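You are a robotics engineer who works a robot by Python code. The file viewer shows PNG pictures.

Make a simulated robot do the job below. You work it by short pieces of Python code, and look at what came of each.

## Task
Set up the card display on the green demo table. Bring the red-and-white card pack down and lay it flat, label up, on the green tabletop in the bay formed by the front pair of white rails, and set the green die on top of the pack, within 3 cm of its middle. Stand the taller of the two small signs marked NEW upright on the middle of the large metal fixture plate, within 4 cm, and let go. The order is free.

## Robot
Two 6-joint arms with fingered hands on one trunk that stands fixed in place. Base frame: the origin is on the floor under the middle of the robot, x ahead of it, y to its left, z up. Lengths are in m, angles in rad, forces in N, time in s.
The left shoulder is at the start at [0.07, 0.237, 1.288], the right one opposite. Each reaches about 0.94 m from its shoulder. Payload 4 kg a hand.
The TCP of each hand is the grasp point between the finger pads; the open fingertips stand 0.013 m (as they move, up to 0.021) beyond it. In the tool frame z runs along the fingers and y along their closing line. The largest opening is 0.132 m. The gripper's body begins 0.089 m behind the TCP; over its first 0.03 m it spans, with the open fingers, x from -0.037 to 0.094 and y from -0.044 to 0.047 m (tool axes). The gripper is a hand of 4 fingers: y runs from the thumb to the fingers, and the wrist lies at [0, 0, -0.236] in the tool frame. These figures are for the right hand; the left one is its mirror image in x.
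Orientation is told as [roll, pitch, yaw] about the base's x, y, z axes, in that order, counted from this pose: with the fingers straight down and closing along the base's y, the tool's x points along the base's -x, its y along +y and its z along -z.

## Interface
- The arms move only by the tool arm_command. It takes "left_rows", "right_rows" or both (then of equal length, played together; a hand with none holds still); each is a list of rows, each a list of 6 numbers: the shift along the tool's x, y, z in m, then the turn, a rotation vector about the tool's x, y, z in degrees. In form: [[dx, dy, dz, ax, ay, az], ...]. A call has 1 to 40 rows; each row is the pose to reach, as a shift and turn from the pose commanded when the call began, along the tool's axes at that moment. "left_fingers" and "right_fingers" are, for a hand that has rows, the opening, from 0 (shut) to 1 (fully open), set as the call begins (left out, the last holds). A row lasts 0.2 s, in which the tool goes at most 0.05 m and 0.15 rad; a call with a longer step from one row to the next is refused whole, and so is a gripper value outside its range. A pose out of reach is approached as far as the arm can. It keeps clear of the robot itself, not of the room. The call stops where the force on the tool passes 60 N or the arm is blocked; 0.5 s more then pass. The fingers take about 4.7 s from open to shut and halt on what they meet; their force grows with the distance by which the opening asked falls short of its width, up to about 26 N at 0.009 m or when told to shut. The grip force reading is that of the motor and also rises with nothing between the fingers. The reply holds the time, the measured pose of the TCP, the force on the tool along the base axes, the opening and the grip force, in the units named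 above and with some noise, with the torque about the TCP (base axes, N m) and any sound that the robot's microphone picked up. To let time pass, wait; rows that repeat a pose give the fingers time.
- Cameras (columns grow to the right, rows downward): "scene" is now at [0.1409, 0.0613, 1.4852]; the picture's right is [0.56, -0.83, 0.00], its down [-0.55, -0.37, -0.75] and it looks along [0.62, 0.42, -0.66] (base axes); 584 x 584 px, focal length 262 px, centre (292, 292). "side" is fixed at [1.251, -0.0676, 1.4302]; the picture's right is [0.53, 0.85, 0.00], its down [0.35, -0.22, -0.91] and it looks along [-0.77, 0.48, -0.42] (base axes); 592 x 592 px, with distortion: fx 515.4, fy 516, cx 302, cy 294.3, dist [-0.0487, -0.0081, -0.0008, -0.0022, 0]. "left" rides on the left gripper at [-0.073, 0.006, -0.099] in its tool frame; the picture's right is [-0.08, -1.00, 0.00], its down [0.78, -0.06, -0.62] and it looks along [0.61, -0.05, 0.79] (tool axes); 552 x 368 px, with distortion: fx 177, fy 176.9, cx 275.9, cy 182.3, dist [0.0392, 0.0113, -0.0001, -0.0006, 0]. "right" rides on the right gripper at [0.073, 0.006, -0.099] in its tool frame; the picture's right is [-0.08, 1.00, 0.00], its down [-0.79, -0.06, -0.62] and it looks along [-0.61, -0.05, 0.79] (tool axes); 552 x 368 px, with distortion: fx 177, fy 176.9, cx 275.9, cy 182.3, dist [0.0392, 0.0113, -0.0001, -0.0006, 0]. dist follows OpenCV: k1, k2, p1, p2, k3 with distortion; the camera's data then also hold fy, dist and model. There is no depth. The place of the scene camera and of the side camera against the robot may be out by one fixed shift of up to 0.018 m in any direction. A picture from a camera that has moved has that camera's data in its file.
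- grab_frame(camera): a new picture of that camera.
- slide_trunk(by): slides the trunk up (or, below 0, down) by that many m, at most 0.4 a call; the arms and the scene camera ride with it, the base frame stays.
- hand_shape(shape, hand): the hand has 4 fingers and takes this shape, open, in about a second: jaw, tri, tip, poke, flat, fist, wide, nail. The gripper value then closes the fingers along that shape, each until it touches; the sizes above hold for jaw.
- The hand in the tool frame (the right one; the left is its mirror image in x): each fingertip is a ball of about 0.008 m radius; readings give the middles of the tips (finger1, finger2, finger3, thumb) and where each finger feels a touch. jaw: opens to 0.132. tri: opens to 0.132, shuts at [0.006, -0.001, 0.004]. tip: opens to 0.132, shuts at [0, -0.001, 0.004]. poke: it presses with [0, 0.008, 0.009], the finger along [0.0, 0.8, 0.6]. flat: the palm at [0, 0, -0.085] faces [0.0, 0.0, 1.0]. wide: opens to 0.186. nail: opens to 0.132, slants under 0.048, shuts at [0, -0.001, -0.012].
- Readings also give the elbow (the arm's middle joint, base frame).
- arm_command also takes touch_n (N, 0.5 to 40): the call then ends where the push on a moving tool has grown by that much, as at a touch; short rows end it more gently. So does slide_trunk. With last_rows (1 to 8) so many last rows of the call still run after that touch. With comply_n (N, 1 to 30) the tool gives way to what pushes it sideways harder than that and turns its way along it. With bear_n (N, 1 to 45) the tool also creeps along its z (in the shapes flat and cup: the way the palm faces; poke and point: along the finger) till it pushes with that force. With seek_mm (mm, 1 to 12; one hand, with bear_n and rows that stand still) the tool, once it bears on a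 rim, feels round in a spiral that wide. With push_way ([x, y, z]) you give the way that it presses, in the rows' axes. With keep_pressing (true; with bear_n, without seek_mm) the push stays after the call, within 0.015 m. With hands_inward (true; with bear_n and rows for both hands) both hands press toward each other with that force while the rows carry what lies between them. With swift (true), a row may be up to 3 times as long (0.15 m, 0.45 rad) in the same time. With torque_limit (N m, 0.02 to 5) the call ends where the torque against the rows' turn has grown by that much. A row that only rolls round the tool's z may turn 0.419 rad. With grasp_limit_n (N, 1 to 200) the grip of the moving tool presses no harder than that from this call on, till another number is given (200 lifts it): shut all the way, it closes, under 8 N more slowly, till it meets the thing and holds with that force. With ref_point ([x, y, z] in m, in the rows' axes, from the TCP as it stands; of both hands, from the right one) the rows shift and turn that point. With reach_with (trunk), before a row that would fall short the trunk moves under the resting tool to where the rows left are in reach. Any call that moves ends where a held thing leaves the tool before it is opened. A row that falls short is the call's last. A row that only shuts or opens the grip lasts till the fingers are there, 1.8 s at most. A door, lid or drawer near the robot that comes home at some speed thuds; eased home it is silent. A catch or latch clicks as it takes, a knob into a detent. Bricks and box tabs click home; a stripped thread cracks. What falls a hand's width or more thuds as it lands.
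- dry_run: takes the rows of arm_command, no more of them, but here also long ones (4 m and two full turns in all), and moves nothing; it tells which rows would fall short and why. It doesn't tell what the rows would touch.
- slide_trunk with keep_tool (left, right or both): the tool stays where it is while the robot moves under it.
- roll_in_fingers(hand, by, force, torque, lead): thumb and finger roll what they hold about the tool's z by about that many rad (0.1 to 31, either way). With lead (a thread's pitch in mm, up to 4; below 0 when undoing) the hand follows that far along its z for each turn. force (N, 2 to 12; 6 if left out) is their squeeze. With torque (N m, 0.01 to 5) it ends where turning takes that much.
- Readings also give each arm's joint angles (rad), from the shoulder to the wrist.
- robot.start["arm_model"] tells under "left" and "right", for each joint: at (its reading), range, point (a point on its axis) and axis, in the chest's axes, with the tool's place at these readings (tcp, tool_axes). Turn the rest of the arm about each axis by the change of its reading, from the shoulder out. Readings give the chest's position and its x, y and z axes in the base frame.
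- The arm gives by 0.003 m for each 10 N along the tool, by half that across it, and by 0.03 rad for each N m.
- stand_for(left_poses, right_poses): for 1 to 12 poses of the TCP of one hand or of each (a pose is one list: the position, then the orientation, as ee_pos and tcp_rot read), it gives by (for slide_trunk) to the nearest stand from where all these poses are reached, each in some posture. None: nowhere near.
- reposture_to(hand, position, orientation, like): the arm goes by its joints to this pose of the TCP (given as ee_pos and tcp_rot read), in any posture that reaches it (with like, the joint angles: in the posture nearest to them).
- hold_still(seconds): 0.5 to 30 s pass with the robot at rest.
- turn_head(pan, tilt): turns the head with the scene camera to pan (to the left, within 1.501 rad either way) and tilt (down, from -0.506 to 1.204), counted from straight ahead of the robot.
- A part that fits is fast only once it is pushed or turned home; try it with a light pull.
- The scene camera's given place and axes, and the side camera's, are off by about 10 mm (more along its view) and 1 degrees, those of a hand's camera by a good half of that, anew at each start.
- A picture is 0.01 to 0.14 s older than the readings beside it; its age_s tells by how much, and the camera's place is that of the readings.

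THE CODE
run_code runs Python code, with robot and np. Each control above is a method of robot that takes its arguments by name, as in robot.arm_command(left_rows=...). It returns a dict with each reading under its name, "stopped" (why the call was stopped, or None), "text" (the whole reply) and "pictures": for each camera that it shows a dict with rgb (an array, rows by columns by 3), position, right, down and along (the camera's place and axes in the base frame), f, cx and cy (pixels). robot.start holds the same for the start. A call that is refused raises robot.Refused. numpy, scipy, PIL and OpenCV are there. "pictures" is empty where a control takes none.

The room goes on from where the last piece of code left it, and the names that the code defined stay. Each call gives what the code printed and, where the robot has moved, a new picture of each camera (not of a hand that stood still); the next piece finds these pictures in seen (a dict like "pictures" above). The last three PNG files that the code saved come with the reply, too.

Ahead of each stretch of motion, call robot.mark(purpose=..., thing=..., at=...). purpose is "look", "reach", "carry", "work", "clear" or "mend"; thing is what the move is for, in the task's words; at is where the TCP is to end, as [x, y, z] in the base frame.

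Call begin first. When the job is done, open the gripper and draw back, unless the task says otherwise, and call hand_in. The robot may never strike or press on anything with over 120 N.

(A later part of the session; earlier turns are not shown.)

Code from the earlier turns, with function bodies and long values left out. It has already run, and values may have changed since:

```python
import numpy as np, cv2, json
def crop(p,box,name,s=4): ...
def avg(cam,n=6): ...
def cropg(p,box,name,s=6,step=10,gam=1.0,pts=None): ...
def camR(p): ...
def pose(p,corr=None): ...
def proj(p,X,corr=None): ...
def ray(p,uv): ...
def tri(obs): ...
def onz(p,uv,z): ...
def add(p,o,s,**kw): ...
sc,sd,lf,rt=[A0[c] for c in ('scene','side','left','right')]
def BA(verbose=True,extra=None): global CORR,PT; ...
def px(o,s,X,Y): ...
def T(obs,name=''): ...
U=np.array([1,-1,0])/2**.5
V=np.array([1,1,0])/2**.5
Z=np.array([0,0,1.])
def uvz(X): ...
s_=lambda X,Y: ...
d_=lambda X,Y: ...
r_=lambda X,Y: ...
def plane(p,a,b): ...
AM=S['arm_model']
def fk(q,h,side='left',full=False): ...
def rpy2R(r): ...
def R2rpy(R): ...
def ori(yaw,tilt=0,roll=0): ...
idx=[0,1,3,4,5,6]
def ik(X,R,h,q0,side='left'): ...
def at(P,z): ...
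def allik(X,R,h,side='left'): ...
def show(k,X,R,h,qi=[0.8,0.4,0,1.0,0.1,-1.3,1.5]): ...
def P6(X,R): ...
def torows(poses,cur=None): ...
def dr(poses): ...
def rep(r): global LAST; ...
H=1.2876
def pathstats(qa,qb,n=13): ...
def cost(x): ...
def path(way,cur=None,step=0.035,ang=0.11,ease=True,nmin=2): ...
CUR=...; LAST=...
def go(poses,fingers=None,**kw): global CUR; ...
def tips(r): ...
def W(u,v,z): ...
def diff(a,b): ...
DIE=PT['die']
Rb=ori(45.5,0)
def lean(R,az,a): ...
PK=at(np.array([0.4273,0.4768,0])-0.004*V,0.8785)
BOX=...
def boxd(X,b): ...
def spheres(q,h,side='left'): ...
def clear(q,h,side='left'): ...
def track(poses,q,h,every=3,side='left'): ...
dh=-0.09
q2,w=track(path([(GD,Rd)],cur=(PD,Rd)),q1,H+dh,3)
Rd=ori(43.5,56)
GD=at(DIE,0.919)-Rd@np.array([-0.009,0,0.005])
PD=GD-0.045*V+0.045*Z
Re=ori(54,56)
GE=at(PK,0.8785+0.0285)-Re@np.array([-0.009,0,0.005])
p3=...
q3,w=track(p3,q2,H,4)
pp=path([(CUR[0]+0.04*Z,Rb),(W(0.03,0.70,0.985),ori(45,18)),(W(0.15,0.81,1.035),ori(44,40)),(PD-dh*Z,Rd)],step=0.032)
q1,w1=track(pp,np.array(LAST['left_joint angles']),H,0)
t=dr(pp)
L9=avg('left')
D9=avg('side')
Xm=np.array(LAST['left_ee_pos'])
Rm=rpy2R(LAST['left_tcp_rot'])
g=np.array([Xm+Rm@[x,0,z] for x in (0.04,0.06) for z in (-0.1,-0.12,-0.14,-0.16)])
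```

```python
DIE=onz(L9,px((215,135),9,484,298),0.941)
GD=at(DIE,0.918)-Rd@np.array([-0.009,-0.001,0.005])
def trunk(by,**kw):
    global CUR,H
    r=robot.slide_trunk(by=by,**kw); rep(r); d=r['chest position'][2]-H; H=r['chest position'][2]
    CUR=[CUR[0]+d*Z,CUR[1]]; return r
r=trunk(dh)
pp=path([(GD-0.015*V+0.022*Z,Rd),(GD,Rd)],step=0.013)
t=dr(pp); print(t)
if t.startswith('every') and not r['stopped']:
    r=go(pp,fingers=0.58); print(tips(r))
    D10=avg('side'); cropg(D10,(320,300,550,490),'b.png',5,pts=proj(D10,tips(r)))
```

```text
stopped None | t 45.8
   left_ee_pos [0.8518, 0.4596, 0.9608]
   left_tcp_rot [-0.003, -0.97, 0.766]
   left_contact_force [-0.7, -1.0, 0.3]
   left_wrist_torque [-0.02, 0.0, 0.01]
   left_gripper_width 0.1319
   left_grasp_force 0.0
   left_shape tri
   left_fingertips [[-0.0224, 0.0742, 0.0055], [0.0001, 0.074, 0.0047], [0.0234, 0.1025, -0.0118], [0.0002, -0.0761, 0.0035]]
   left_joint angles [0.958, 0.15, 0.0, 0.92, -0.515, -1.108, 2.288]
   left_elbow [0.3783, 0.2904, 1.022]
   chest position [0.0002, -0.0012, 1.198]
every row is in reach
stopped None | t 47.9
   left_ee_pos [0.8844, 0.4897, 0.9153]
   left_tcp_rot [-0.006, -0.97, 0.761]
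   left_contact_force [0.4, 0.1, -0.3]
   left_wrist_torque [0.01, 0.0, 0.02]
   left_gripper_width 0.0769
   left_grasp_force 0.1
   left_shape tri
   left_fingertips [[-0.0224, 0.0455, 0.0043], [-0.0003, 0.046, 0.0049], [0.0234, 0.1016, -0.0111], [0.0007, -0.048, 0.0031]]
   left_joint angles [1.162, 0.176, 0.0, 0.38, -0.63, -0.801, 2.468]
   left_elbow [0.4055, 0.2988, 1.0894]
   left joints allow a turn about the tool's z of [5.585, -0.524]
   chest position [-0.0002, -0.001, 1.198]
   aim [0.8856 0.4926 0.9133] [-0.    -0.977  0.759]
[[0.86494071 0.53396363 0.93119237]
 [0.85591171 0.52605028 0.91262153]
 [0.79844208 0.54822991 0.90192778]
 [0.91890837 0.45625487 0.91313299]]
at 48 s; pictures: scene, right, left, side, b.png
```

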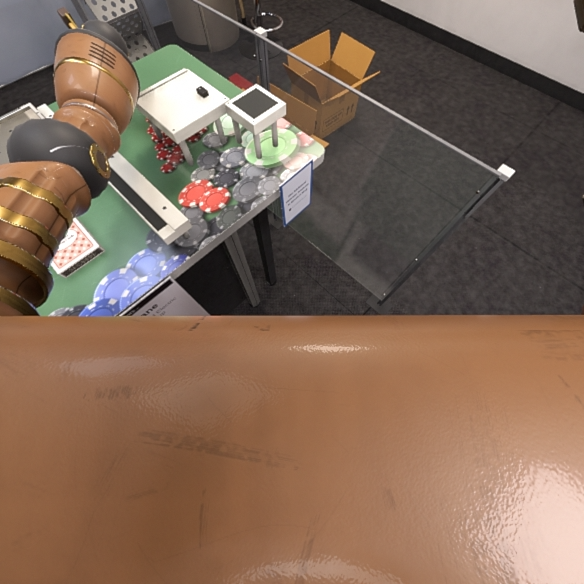

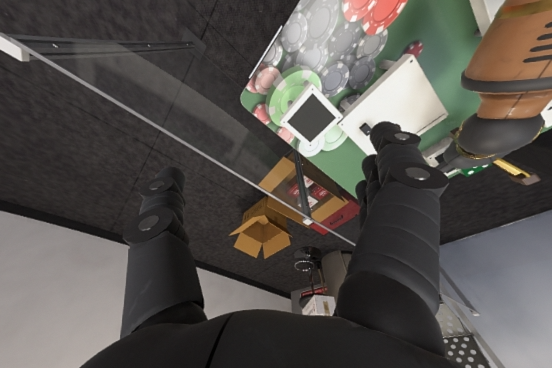

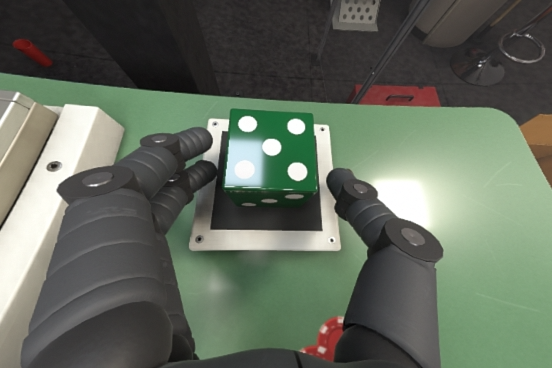

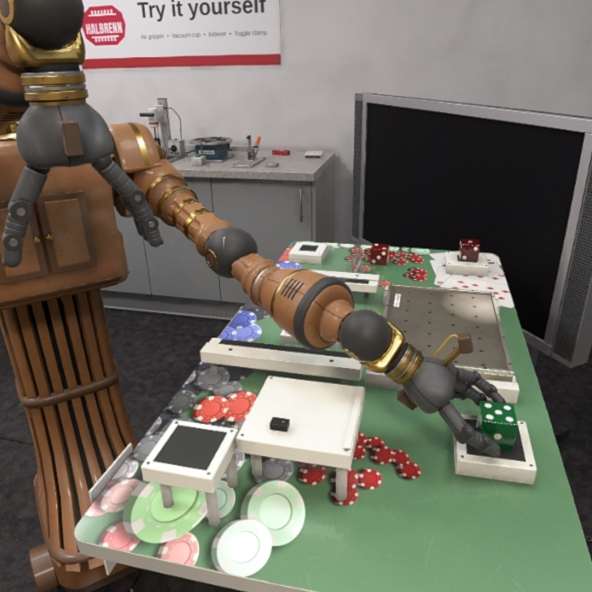

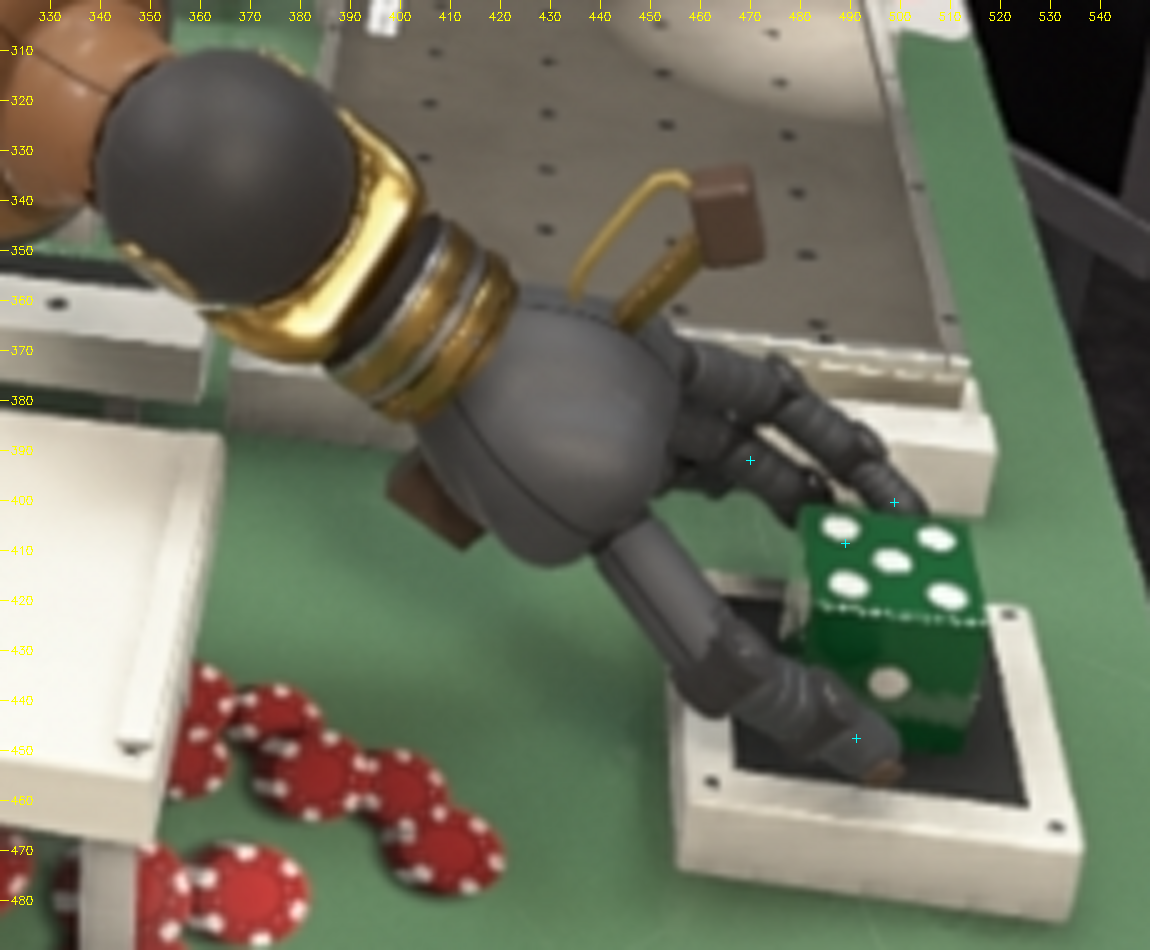

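```python
GD=GD+0.006*V-0.001*U
t=dr([(GD,Rd)]); print(t)
if t.startswith('every'):
    r=go([(GD,Rd)]*6,fingers=0.0,grasp_limit_n=16); print(tips(r))
    L11=avg('left'); R11=r
    tc=r.get('left_touch')
    if tc and tc[1] is not None and tc[3] is not None:
        robot.mark(purpose='carry',thing='the green die',at=[float(v) for v in GE])
        r=go([(GD+z*Z,Rd) for z in (0.003,0.007,0.009)])
        L12=avg('left'); D12=avg('side')
        cropg(np.hstack([L11['rgb'][:,130:430],L12['rgb'][:,130:430]]),(0,50,600,280),'a.png',2,step=50)
        cropg(D12,(430,370,550,490),'b.png',7)
```

```text
every row is in reach
stopped None | t 49.6
   left_ee_pos [0.8889, 0.4954, 0.9147]
   left_tcp_rot [-0.005, -0.971, 0.764]
   left_contact_force [0.4, -0.1, -0.1]
   left_mean force [0.08, -0.03, 0.15]
   left_wrist_torque [-0.05, -0.01, 0.02]
   left_gripper_width 0.0455
   left_grasp_force 16.2
   left_shape tri
   left_fingertips [[-0.023, 0.0299, 0.0064], [0.0007, 0.03, 0.0059], [0.0229, 0.0987, -0.0082], [0.0004, -0.0337, 0.0035]]
   left_touch [[-0.0234, 0.0244, 0.0055], [0.0, 0.0246, 0.0059], None, [0.0001, -0.0259, 0.0041]]
   left_joint angles [1.271, 0.18, 0.0, 0.169, -0.709, -0.712, 2.555]
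   left_elbow [0.4157, 0.304, 1.1236]
   left joints allow a turn about the tool's z of [5.585, -0.349]
   chest position [0.0005, -0.0003, 1.1979]
  * right_mean force [-0.2, 0.28, 0.06]
   aim [0.8892 0.4975 0.9133] [-0.    -0.977  0.759]
[[0.88151544 0.52968854 0.92998838]
 [0.87148687 0.52022217 0.91070716]
 [0.80666315 0.55335393 0.90014725]
 [0.91404862 0.47280001 0.9124893 ]]
stopped None | t 51.5
   left_ee_pos [0.8878, 0.4965, 0.9241]
   left_tcp_rot [-0.004, -0.969, 0.765]
   left_contact_force [0.4, -1.0, -1.8]
   left_wrist_torque [0.0, 0.0, 0.03]
   left_gripper_width 0.0442
   left_grasp_force 16.1
   left_shape tri
   left_fingertips [[-0.0227, 0.0283, 0.0046], [0.0007, 0.03, 0.0059], [0.0234, 0.078, 0.0031], [0.0005, -0.033, 0.0029]]
   left_touch [[-0.0226, 0.024, 0.005], [0.0006, 0.0246, 0.0046], None, [0.0002, -0.0254, 0.0024]]
   left_joint angles [1.211, 0.182, 0.0, 0.314, -0.639, -0.782, 2.473]
   left_elbow [0.4106, 0.3038, 1.0993]
   left joints allow a turn about the tool's z of [5.585, -0.524]
   chest position [0.0005, 0.0007, 1.1964]
   aim [0.8892 0.4975 0.9223] [-0.    -0.977  0.759]
at 52 s; pictures: scene, left, side, a.png, b.png
```

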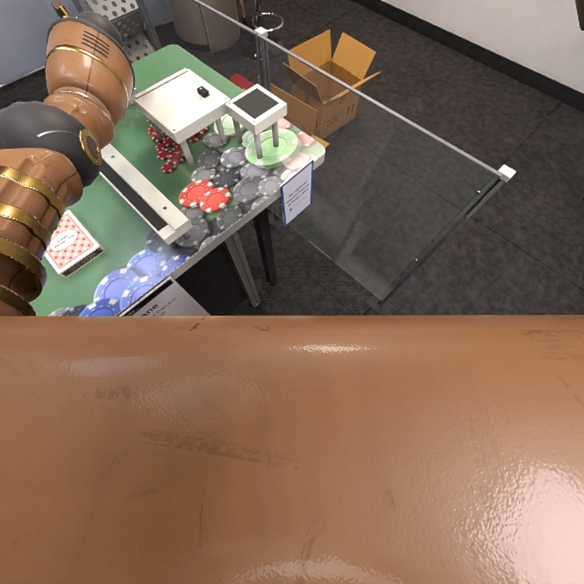

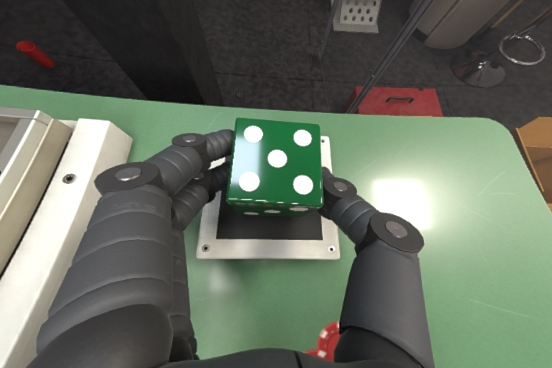

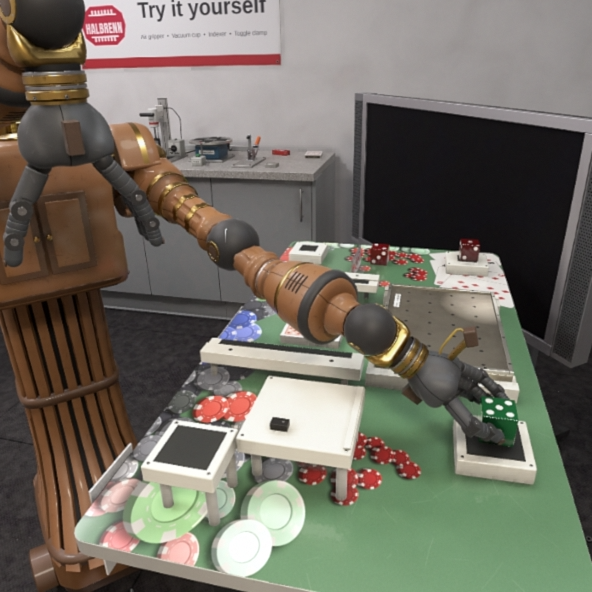

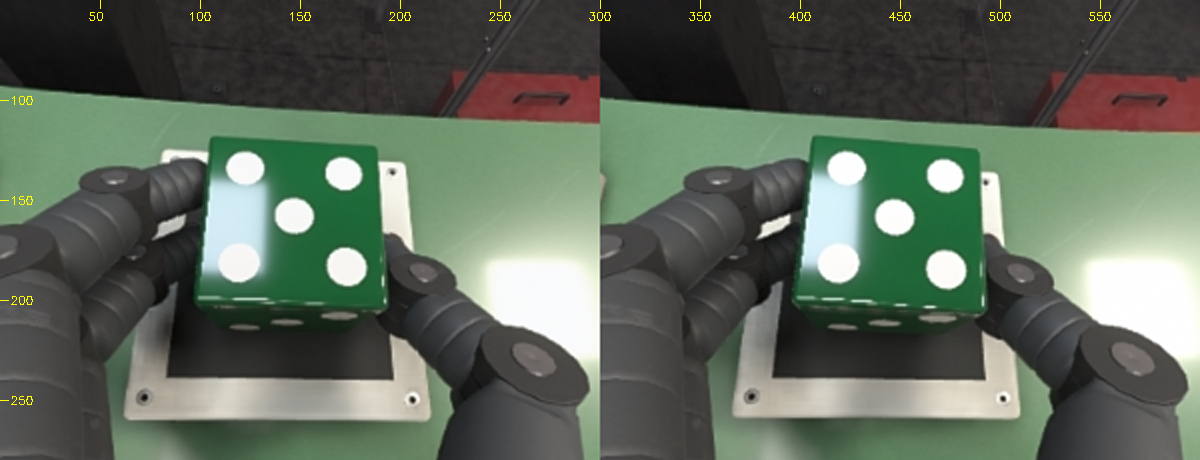

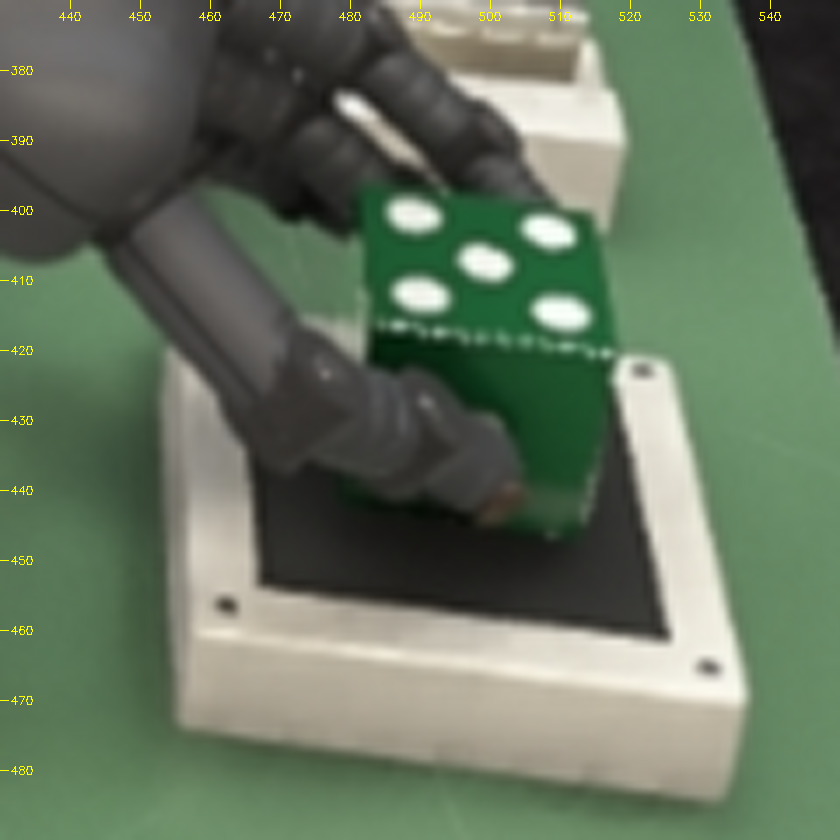

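```python
r=trunk(0.09)
L13=avg('left')
cropg(np.hstack([L12['rgb'][:,130:430],L13['rgb'][:,130:430]]),(0,50,600,280),'a.png',2,step=50)
print(tips(r))
```

```text
stopped None | t 53.1
   left_ee_pos [0.8888, 0.4952, 1.0135]
   left_tcp_rot [-0.004, -0.969, 0.765]
   left_contact_force [-0.1, -0.3, -2.5]
   left_wrist_torque [-0.03, 0.01, -0.01]
   left_gripper_width 0.0442
   left_grasp_force 16.6
   left_shape tri
   left_fingertips [[-0.0227, 0.0283, 0.0046], [0.0007, 0.03, 0.0059], [0.0234, 0.078, 0.0031], [0.0005, -0.033, 0.0029]]
   left_touch [[-0.0226, 0.0243, 0.005], [-0.0004, 0.0242, 0.0054], None, [-0.0005, -0.0265, 0.0029]]
   left_joint angles [1.208, 0.182, 0.0, 0.318, -0.639, -0.784, 2.473]
   left_elbow [0.411, 0.2998, 1.1921]
   chest position [0.0013, 0.0001, 1.2879]
[[0.88128728 0.5271921  1.02954383]
 [0.87133429 0.51998645 1.00951494]
 [0.82726369 0.54423198 0.99227931]
 [0.91310335 0.47277033 1.01152082]]
at 53 s; pictures: scene, right, left, side, a.png
```

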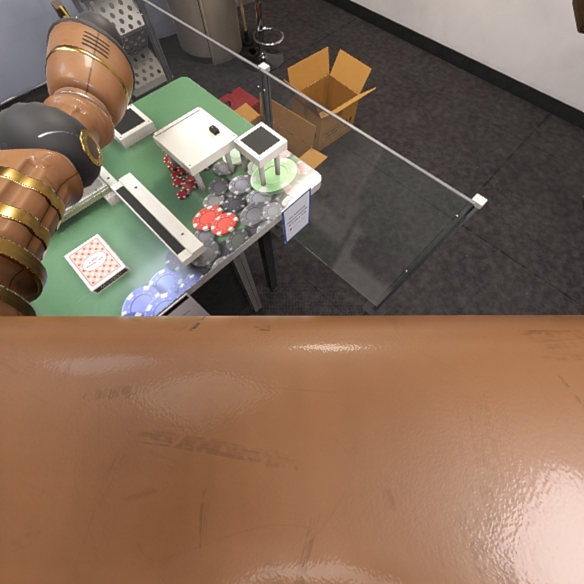

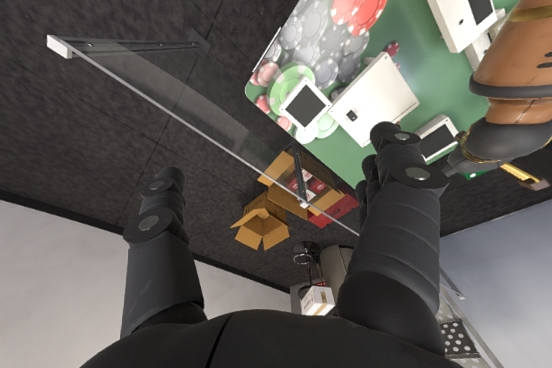

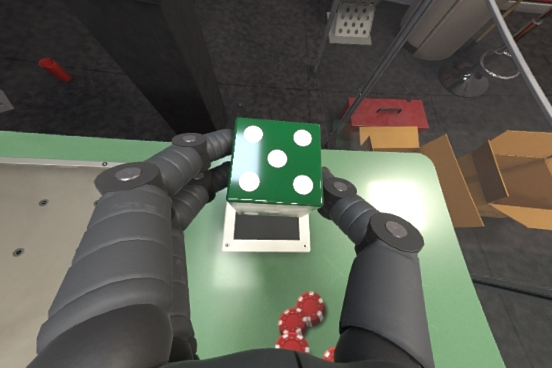

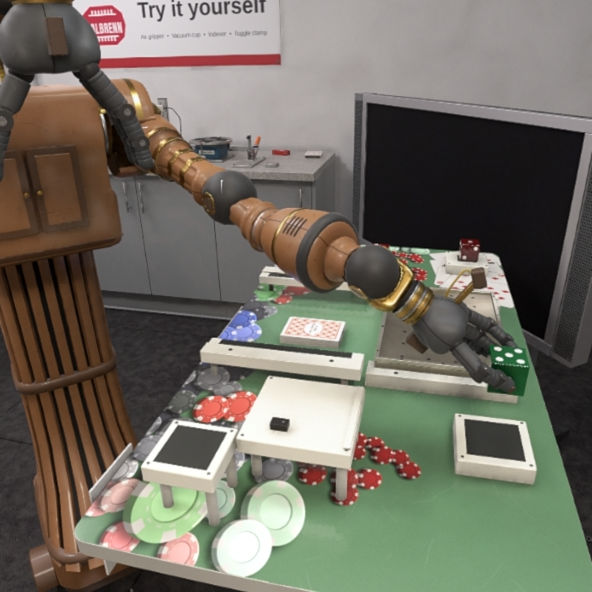

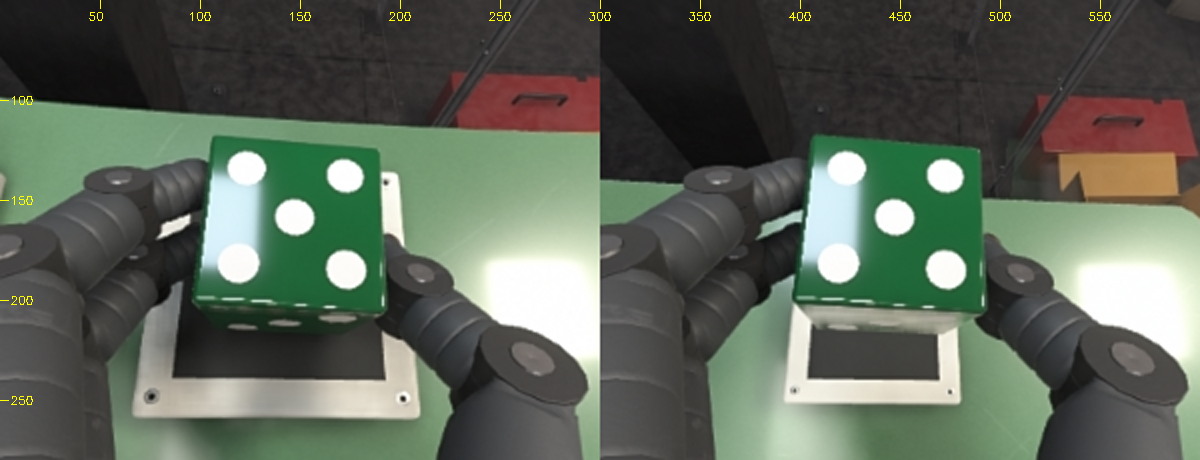

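```python
print(PK,onz(D9,(313.3,328.3),0.8785))
dtool=rpy2R(R11['left_tcp_rot']).T@(at(DIE,0.8905)-np.array(R11['left_ee_pos']))
Re=ori(52,56); GE=PK-Re@dtool; print(GE)
p3=path([(W(0.17,0.88,1.01),ori(46,56)),(W(0.04,0.75,0.99),ori(51,56)),(GE+0.05*Z+0.015*V+0.01*U,Re),(GE+0.013*Z,Re)],step=0.028)
q3,w=track(p3,np.array(LAST['left_joint angles']),H,0); t=dr(p3+[(GE-0.005*Z,Re)]); print(t)
if t.startswith('every'):
    r=go(p3)
    D14=avg('side'); C14=avg('scene')
    cropg(D14,(240,250,380,370),'b.png',7,pts=proj(D14,PK))
```

```text
[0.42447157 0.47397157 0.8785    ] [0.42663052 0.47025583 0.8785    ]
[0.42079253 0.47046569 0.90267061]
n 20 err 0.0 jump 0.24 margin 0.17 (np.float64(0.049), 'elbow', 'railL')
every row is in reach
stopped None | t 58.4
   left_ee_pos [0.4208, 0.4681, 0.9181]
   left_tcp_rot [0.001, -0.973, 0.9]
   left_contact_force [-0.8, -0.6, -2.0]
   left_wrist_torque [0.02, 0.02, -0.01]
   left_gripper_width 0.0442
   left_grasp_force 15.9
   left_shape tri
   left_fingertips [[-0.0227, 0.0283, 0.0046], [0.0007, 0.03, 0.0059], [0.0234, 0.078, 0.0031], [0.0005, -0.033, 0.0029]]
   left_touch [[-0.0227, 0.0237, 0.0054], [-0.0003, 0.0241, 0.0058], None, [-0.0009, -0.026, 0.0032]]
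   left_joint angles [-0.405, 0.55, 0.0, 2.316, -0.401, -1.477, 2.773]
   left_elbow [-0.0193, 0.4231, 0.995]
   left joints allow a turn about the tool's z of [5.76, -0.175]
   chest position [0.0012, 0.0003, 1.2871]
   aim [0.4208 0.4705 0.9157] [ 0.    -0.977  0.908]
at 58 s; pictures: scene, left, side, b.png
```

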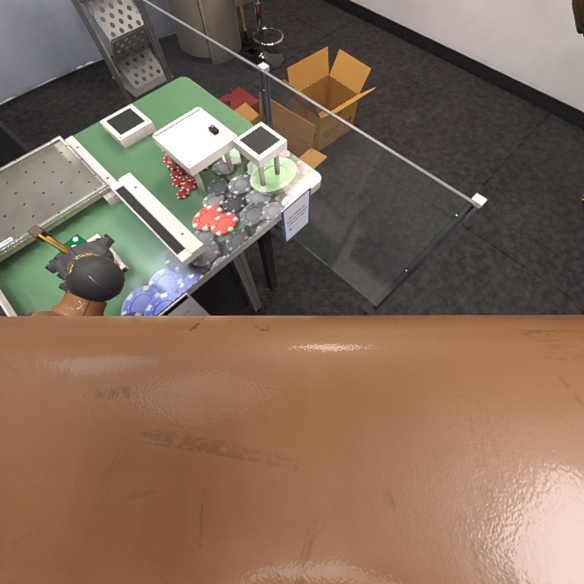

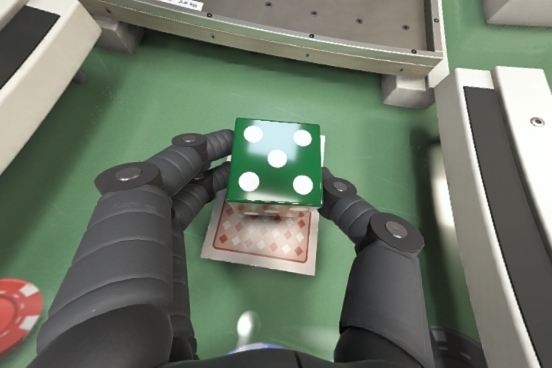

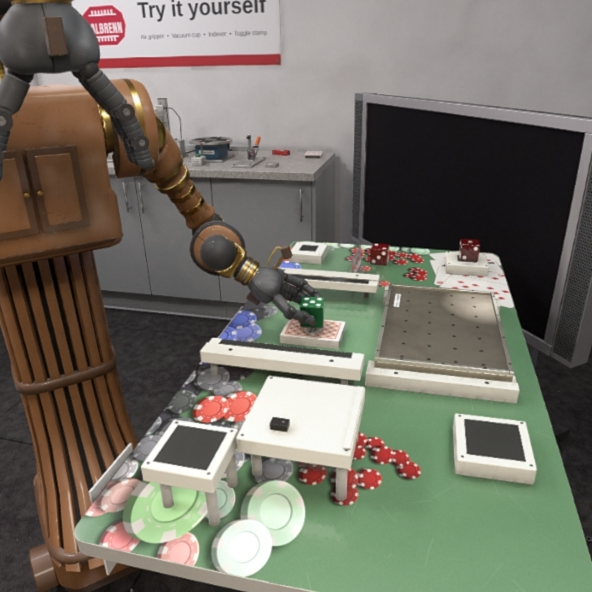

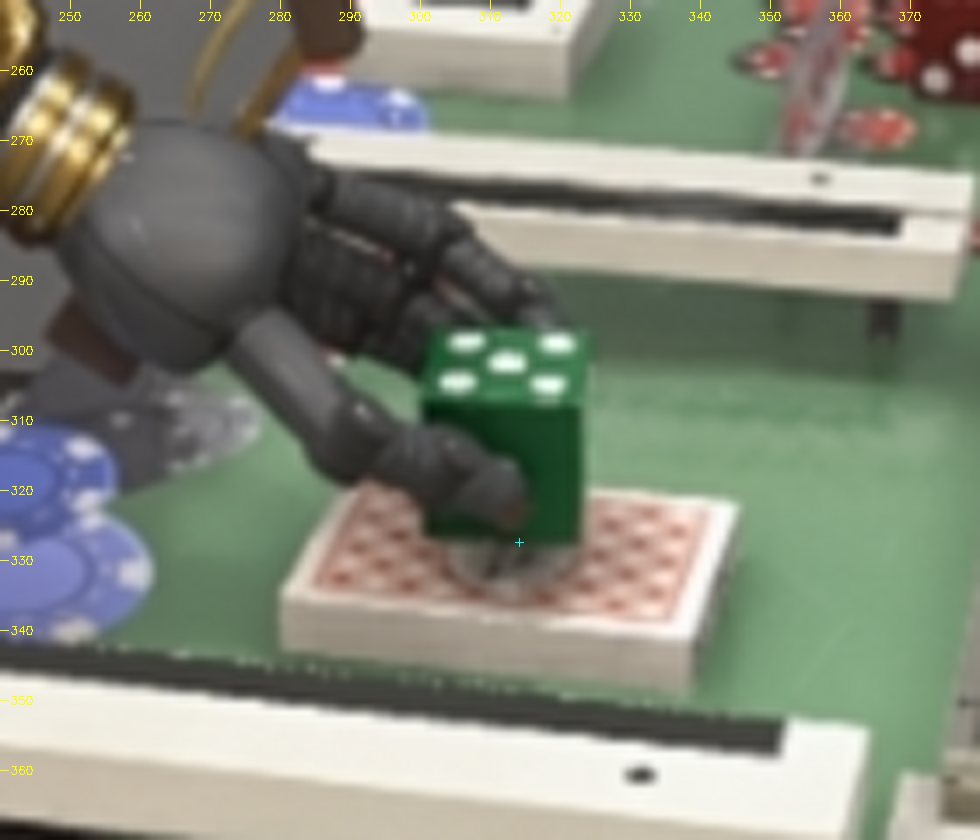

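```python
GE=GE+0.002*V+0.001*U
r=go([(at(GE,z),Re) for z in (0.911,0.907,0.904,0.902,0.9005,0.899,0.8975,0.896,0.8945)],touch_n=3)
if r['stopped'] and r['left_ee_pos'][2]<0.907:
    robot.mark(purpose='clear',thing='the green die',at=[float(v) for v in GE-0.08*V+0.07*Z])
    r=go([(CUR[0],CUR[1])]*5,fingers=0.65)
```

```text
stopped stopped in row 7 (left hand): the force on the tool changed by as much as was asked; the commanded pose now lies on the row's line, as far along as the tool got | t 60.2
   left_ee_pos [0.4217, 0.4709, 0.9021]
   left_tcp_rot [-0.001, -0.971, 0.905]
   left_contact_force [0.7, 0.2, -1.5]
   left_wrist_torque [0.0, -0.01, 0.04]
   left_gripper_width 0.044
   left_grasp_force 16.2
   left_shape tri
   left_fingertips [[-0.0231, 0.0305, 0.0052], [-0.0004, 0.0303, 0.005], [0.0234, 0.078, 0.0031], [0.0004, -0.0317, 0.0032]]
   left_touch [[-0.0231, 0.0241, 0.0057], [-0.0002, 0.0234, 0.0063], None, [0.0, -0.0256, 0.0028]]
   left_joint angles [-0.407, 0.518, 0.0, 2.276, -0.424, -1.431, 2.773]
   left_elbow [-0.0254, 0.4147, 0.9891]
   left joints allow a turn about the tool's z of [5.76, -0.175]
   chest position [0.0013, 0.0002, 1.2871]
  * stopped in row 7 (left hand) the force on the tool changed by as much as was asked; the commanded pose now lies on the row's line, as far along as the tool got
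   aim [0.4229 0.4712 0.8945] [ 0.    -0.977  0.908]
stopped None | t 63.6
   left_ee_pos [0.4207, 0.4712, 0.9023]
   left_tcp_rot [0.0, -0.973, 0.905]
   left_contact_force [0.5, 0.9, 0.0]
   left_mean force [-0.1, 0.06, -0.11]
   left_wrist_torque [0.04, 0.0, 0.0]
   left_gripper_width 0.0838
   left_grasp_force 0.0
   left_shape tri
   left_fingertips [[-0.0224, 0.05, 0.006], [-0.0005, 0.0501, 0.0056], [0.0236, 0.1003, -0.0095], [-0.0003, -0.0517, 0.0029]]
   left_joint angles [-0.414, 0.52, 0.0, 2.278, -0.426, -1.428, 2.777]
   left_elbow [-0.0286, 0.4157, 0.9901]
   left joints allow a turn about the tool's z of [5.76, -0.175]
   chest position [0.0009, 0.0003, 1.2871]
  * right_mean force [0.1, -0.06, 0.0]
   aim [0.4217 0.4709 0.9021] [-0.001 -0.971  0.905]
at 64 s; pictures: scene, left, side
```

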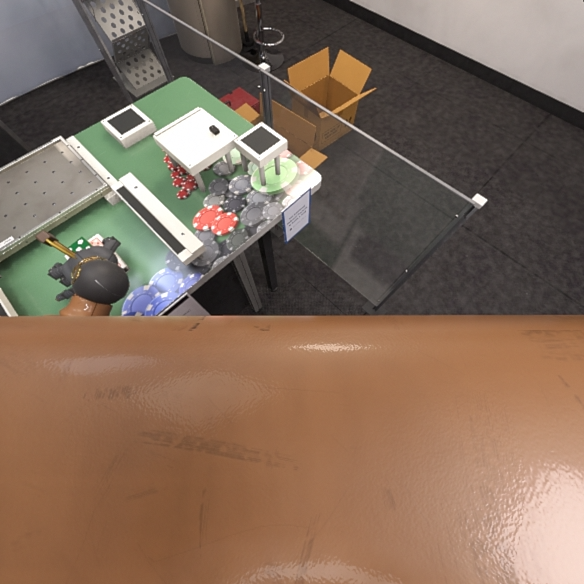

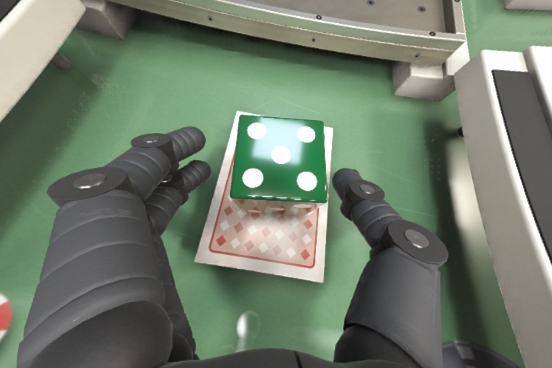

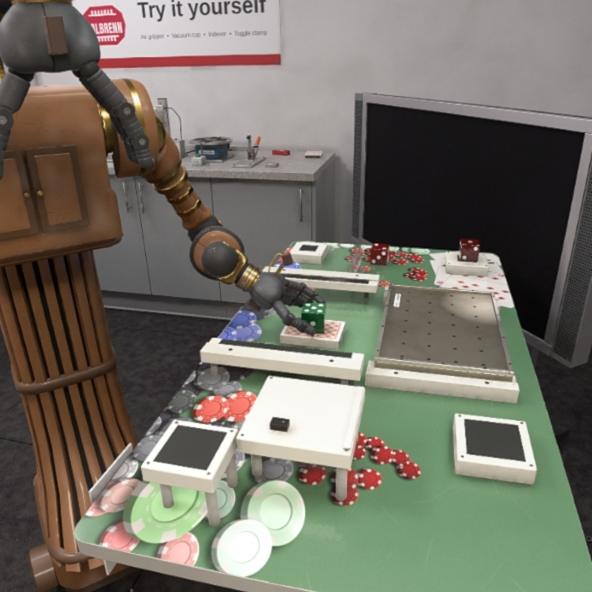

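```python
D15=avg('side')
cropg(D9,(0,60,200,330),'a.png',4,gam=0.6)
cropg(D12,(0,100,200,370),'b.png',4,gam=0.6)
cropg(lf,(290,85,552,368),'c.png',4,gam=0.5)
for z in (0.0,0.04,0.08): print(z,onz(D15,(143,570),z).round(3),onz(D15,(92,591),z).round(3))
for z in (0.1,0.14,0.18): print(z,onz(D15,(130,567),z).round(3),onz(D15,(80,589),z).round(3),onz(D15,(58,580),z).round(3))
for n,q in dict(alu=(320,460),leg=(347,449),cab=(295,453),post=(472,568)).items(): print(n,onz(sc,q,0).round(3),uvz(onz(sc,q,0)))
def onv(p,uv,v):
    t,d=ray(p,uv); return t+d*(v-t@V)/(d@V)
for n,q in dict(posterBL=(205,473),posterBR=(280,457),posterTL=(176,433),posterTR=(276,414),tagBL=(388,416),tagBR=(423,410),tagTL=(399,388),tagTR=(441,379)).items(): print(n,uvz(onv(sc,q,0.427)))
```

```text
0.0 [0.098 0.058 0.   ] [ 0.09  -0.094  0.   ]
0.04 [0.13  0.055 0.04 ] [ 0.123 -0.094  0.04 ]
0.08 [0.163 0.051 0.08 ] [ 0.156 -0.093  0.08 ]
0.1 [0.15 0.02 0.1 ] [ 0.149 -0.12   0.1  ] [ 0.088 -0.169  0.1  ]
0.14 [0.184 0.017 0.14 ] [ 0.183 -0.119  0.14 ] [ 0.123 -0.166  0.14 ]
0.18 [0.218 0.014 0.18 ] [ 0.216 -0.117  0.18 ] [ 0.159 -0.163  0.18 ]
alu [0.583 0.193 0.   ] [0.2757 0.5482 0.    ]
leg [0.702 0.103 0.   ] [0.4236 0.5693 0.    ]
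cab [0.539 0.312 0.   ] [0.1607 0.602  0.    ]
post [ 0.591 -0.477  0.   ] [0.7551 0.0807 0.    ]
posterBL [-0.1491  0.427   0.5666]
posterBR [0.0744 0.427  0.5634]
posterTL [-0.1491  0.427   0.8595]
posterTR [0.0742 0.427  0.8575]
tagBL [0.3949 0.427  0.7075]
tagBR [0.5095 0.427  0.6978]
tagTL [0.3827 0.427  0.8688]
tagTR [0.4964 0.427  0.8737]
at 64 s; pictures: a.png, b.png, c.png
```

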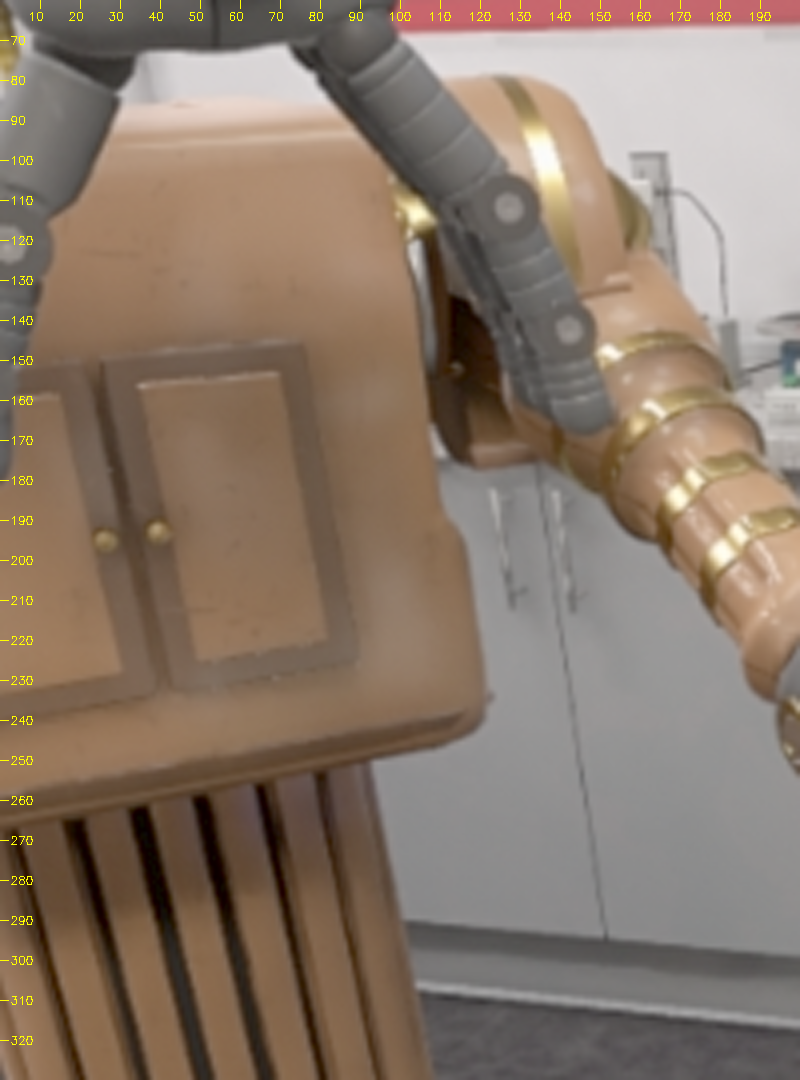

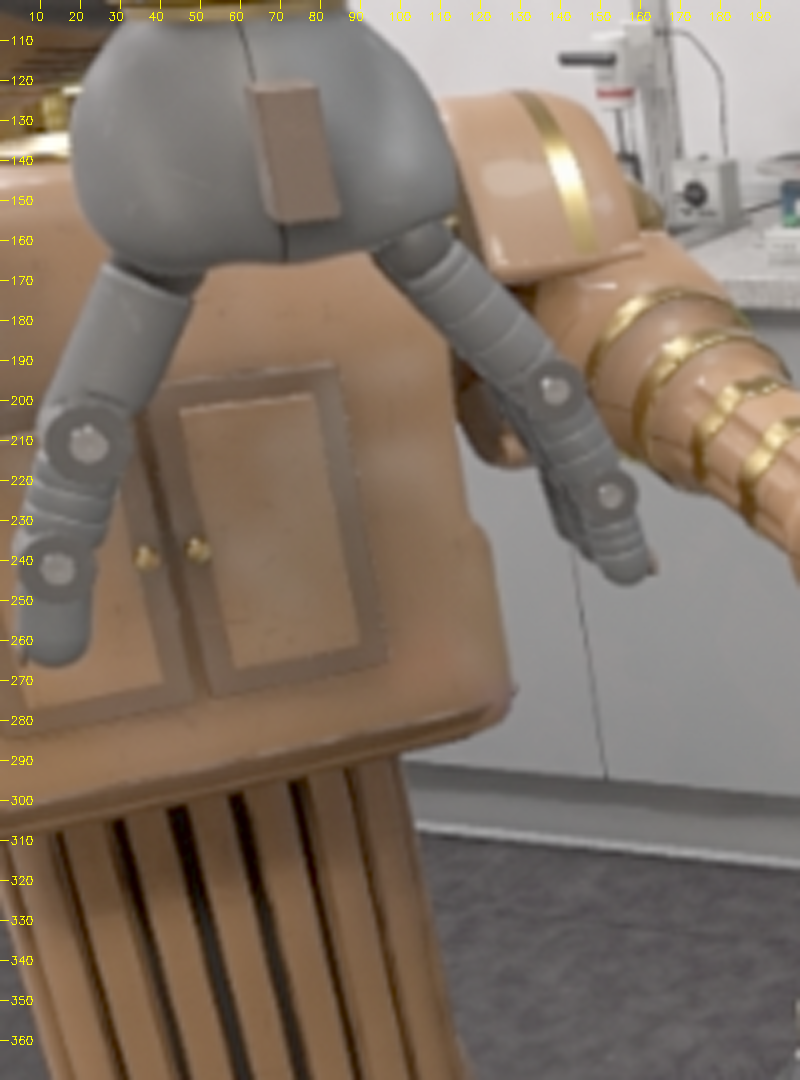

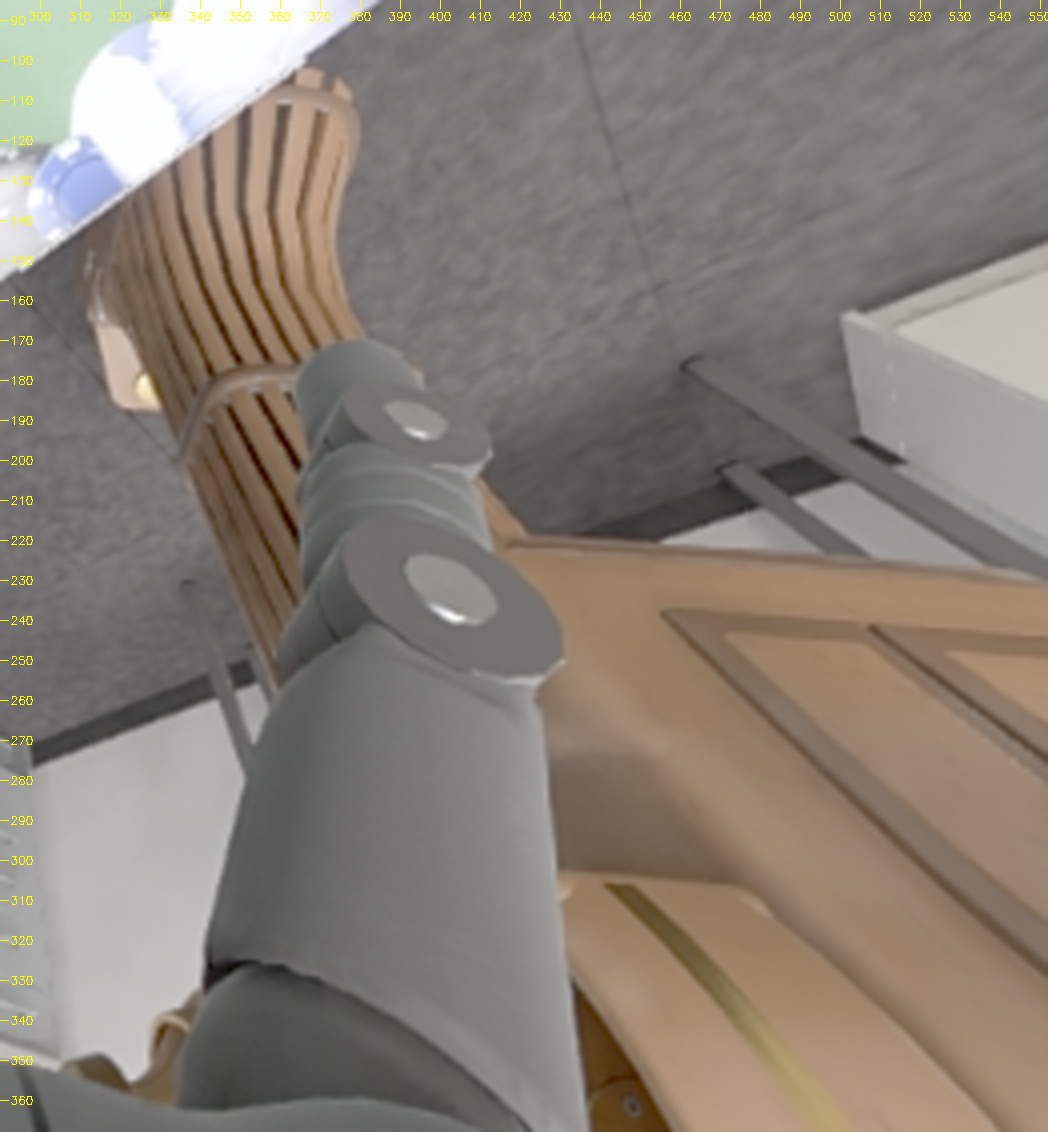

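```python
D12s=dict(D12); D12s['position']=D12['position']+0.091*Z
for n,a,b in (('knob',(158,532),(198,549)),('doorTL',(304,343),(338,364)),('doorBL',(358,661),(388,657)),('corner',(480,715),(505,705))):
    T([(D9,px((0,60),4,*a)),(D12s,px((0,100),4,*b))],n)
BOX['poster']=([-0.155,0.42,0.56],[0.08,0.43,0.865]); BOX['tag']=([0.38,0.42,0.69],[0.51,0.435,0.88]); BOX['cab']=([-0.45,0.53,0],[0.32,1.05,0.84])
def bd(X,lo,hi):
    d=np.maximum(np.array(lo)-X,X-np.array(hi)); return np.linalg.norm(np.maximum(d,0))+min(d.max(),0)
def selfc(q,h,side):
    o=[]
    for n,X,r_ in spheres(q,h,side)[2:]:
        o.append((round(bd(X,[-.12,-.14,h-.24],[.125,.14,h+.05])-.03-r_,3),n,'chest'))
        o.append((round(bd(X,[-.3,-.13,0],[.11,.13,.1])-.04-r_,3),n,'base'))
        o.append((round(bd(X,[-.1,-.07,0],[.04,.07,h])-.06-r_,3),n,'col'))
    return min(o)
G0=np.array([0.23,-0.02,0.02])
for side,s_ in (('left',1),('right',-1)):
    print(side)
    for az,a in ((0,0),(-90,25),(-90,45),(-135,30),(-135,50),(180,30)):
        R=lean(ori(-90*s_),az*s_,a)
        txt=robot.stand_for(**{side+'_poses':[P6(G0,R)]})['text']
        for h in (0.53,0.65,0.8):
            best=None
            for qi in ([0,0,0,1,-1.5*s_,1,0],[0,0,0,1,1.5*s_,-1,1],[0,0,0,1,0,-1,0]):
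                q,e=ik(G0,R,h,qi,side)
                if best is None or e<best[1]-1e-4: best=(q,e)
            q,e=best
            print(' ',az,a,txt,h,q[idx].round(2),round(e,3),[str(x) for x in selfc(q,h,side)],[str(x) for x in clear(q,h,side)])
```

```text
knob [0.1523 0.0116 1.1881] [0.2, 0.2]
doorTL [0.1415 0.0962 1.2687] [0.2, 0.2]
doorBL [0.1063 0.0995 1.0951] [0.1, 0.1]
corner [0.1158 0.1569 1.056 ] [0.1, 0.1]
left
  0 0 by: None 0.53 [-0.52 -0.4   2.14 -0.06 -1.72 -0.19] 0.15 ['-0.085', 'elbow', 'col'] ['0.052', 'palm', 'floor']
  0 0 by: None 0.65 [-0.48 -0.4   1.74 -0.15 -1.33 -0.13] 0.112 ['-0.085', 'elbow', 'col'] ['0.053', 'palm', 'floor']
  0 0 by: None 0.8 [-0.28 -0.4   1.1  -0.41 -0.87  0.17] 0.043 ['-0.085', 'elbow', 'col'] ['0.074', 'palm', 'floor']
  -90 25 by: None 0.53 [-0.59 -0.4   2.17  0.23 -1.69 -0.2 ] 0.071 ['-0.086', 'elbow', 'col'] ['0.058', 'palm', 'floor']
  -90 25 by: None 0.65 [-0.55 -0.4   1.81  0.15 -1.34 -0.24] 0.033 ['-0.085', 'elbow', 'col'] ['0.071', 'palm', 'floor']
  -90 25 by: None 0.8 [-0.34 -0.32  1.22  0.17 -0.92 -0.21] 0.0 ['-0.06', 'upper', 'chest'] ['0.086', 'palm', 'floor']
  -90 45 by: None 0.53 [-0.63 -0.4   2.13 -2.68  1.65  2.92] 0.01 ['-0.086', 'elbow', 'col'] ['0.057', 'palm', 'floor']
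  -90 45 by: None 0.65 [-0.53 -0.27  1.74 -2.58  1.35  2.85] 0.0 ['-0.051', 'upper', 'chest'] ['0.061', 'palm', 'floor']
  -90 45 by: None 0.8 [-0.25 -0.16  1.03 -2.35  0.98  2.58] 0.0 ['-0.017', 'upper', 'chest'] ['0.061', 'palm', 'floor']
  -135 30 by: None 0.53 [-0.35 -0.4   1.95  0.1  -2.01 -0.01] 0.066 ['-0.085', 'elbow', 'col'] ['0.045', 'palm', 'floor']
  -135 30 by: None 0.65 [-0.31 -0.4   1.62  0.01 -1.71 -0.04] 0.025 ['-0.085', 'elbow', 'col'] ['0.069', 'palm', 'floor']
  -135 30 by: None 0.8 [-0.09 -0.3   0.97  0.07 -1.25 -0.01] 0.0 ['-0.051', 'upper', 'chest'] ['0.081', 'palm', 'floor']
  -135 50 by: None 0.53 [-0.31 -0.4   1.79  0.28 -2.01  0.08] 0.05 ['-0.085', 'elbow', 'col'] ['0.02', 'palm', 'floor']
  -135 50 by: None 0.65 [-0.17 -0.29  1.41  0.33 -1.86  0.04] 0.0 ['-0.05', 'upper', 'chest'] ['0.053', 'palm', 'floor']
  -135 50 by: None 0.8 [ 0.34 -0.18  0.18 -2.63  1.18  2.9 ] 0.0 ['-0.014', 'upper', 'chest'] ['0.054', 'palm', 'floor']
  180 30 by: None 0.53 [-0.2  -0.4   1.69 -0.18 -2.01  0.05] 0.126 ['-0.085', 'elbow', 'col'] ['-0.001', 'palm', 'floor']
  180 30 by: None 0.65 [-0.09 -0.4   1.32 -0.24 -1.84  0.13] 0.071 ['-0.071', 'elbow', 'col'] ['0.046', 'palm', 'floor']
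  180 30 by: None 0.8 [ 0.15 -0.4   0.57 -0.32 -1.3   0.34] 0.0 ['-0.071', 'upper', 'chest'] ['0.081', 'palm', 'floor']
right
  0 0 by: None 0.53 [-0.54 -0.4   2.2  -0.11 -1.72  2.93] 0.121 ['-0.085', 'elbow', 'col'] ['0.052', 'cam', 'floor']
  0 0 by: None 0.65 [-0.52 -0.4   1.82 -0.2  -1.34  3.  ] 0.084 ['-0.085', 'elbow', 'col'] ['0.06', 'cam', 'floor']
  0 0 by: None 0.8 [-0.34 -0.4   1.22  2.7   0.91  0.15] 0.018 ['-0.085', 'elbow', 'col'] ['0.089', 'palm', 'floor']
  -90 25 by: None 0.53 [-0.64 -0.36  2.24 -2.86  1.67 -0.19] 0.051 ['-0.072', 'upper', 'chest'] ['0.037', 'cam', 'floor']
  -90 25 by: None 0.65 [-0.58 -0.3   1.87 -2.86  1.35 -0.23] 0.031 ['-0.057', 'upper', 'chest'] ['0.046', 'cam', 'floor']
  -90 25 by: None 0.8 [-0.36 -0.23  1.27 -2.86  0.96 -0.25] 0.004 ['-0.038', 'upper', 'chest'] ['0.06', 'cam', 'floor']
  -90 45 by: None 0.53 [-0.62 -0.26  2.17 -2.58  1.65 -0.13] 0.0 ['-0.048', 'upper', 'chest'] ['0.019', 'cam', 'floor']
  -90 45 by: None 0.65 [-0.53 -0.15  1.77 -2.47  1.36 -0.26] 0.0 ['-0.019', 'upper', 'chest'] ['0.019', 'cam', 'floor']
  -90 45 by: None 0.8 [-0.26 -0.09  1.06  0.86 -1.02  2.57] 0.0 ['0.001', 'upper', 'chest'] ['0.019', 'cam', 'floor']
  -135 30 by: None 0.53 [-0.41 -0.4   2.05  0.03 -2.01  3.  ] 0.048 ['-0.085', 'elbow', 'col'] ['0.032', 'cam', 'floor']
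  -135 30 by: None 0.65 [-0.37 -0.4   1.73 -0.04 -1.73  3.  ] 0.021 ['-0.085', 'elbow', 'col'] ['0.063', 'cam', 'floor']
  -135 30 by: None 0.8 [-0.12 -0.21  1.02  0.2  -1.28  3.  ] 0.024 ['-0.029', 'upper', 'chest'] ['0.053', 'cam', 'floor']
  -135 50 by: None 0.53 [-0.32 -0.25  1.84  0.47 -2.01 -3.  ] 0.056 ['-0.041', 'upper', 'chest'] ['-0.015', 'cam', 'floor']
  -135 50 by: None 0.65 [-0.17 -0.2   1.47  0.44 -1.92 -3.  ] 0.028 ['-0.026', 'upper', 'chest'] ['0.036', 'cam', 'floor']
  -135 50 by: None 0.8 [ 0.22 -0.13  0.43  0.51 -1.33  2.91] 0.0 ['-0.007', 'upper', 'chest'] ['0.025', 'cam', 'floor']
  180 30 by: None 0.53 [-0.26 -0.4   1.79  2.86  2.01 -0.03] 0.105 ['-0.085', 'elbow', 'col'] ['0.011', 'cam', 'floor']
  180 30 by: None 0.65 [-0.15 -0.4   1.44  2.84  1.87  0.07] 0.046 ['-0.083', 'elbow', 'col'] ['0.06', 'palm', 'floor']
  180 30 by: None 0.8 [ 0.07 -0.35  0.74  2.85  1.37  0.26] 0.0 ['-0.064', 'upper', 'chest'] ['0.081', 'palm', 'floor']
at 64 s; pictures: scene, side
```

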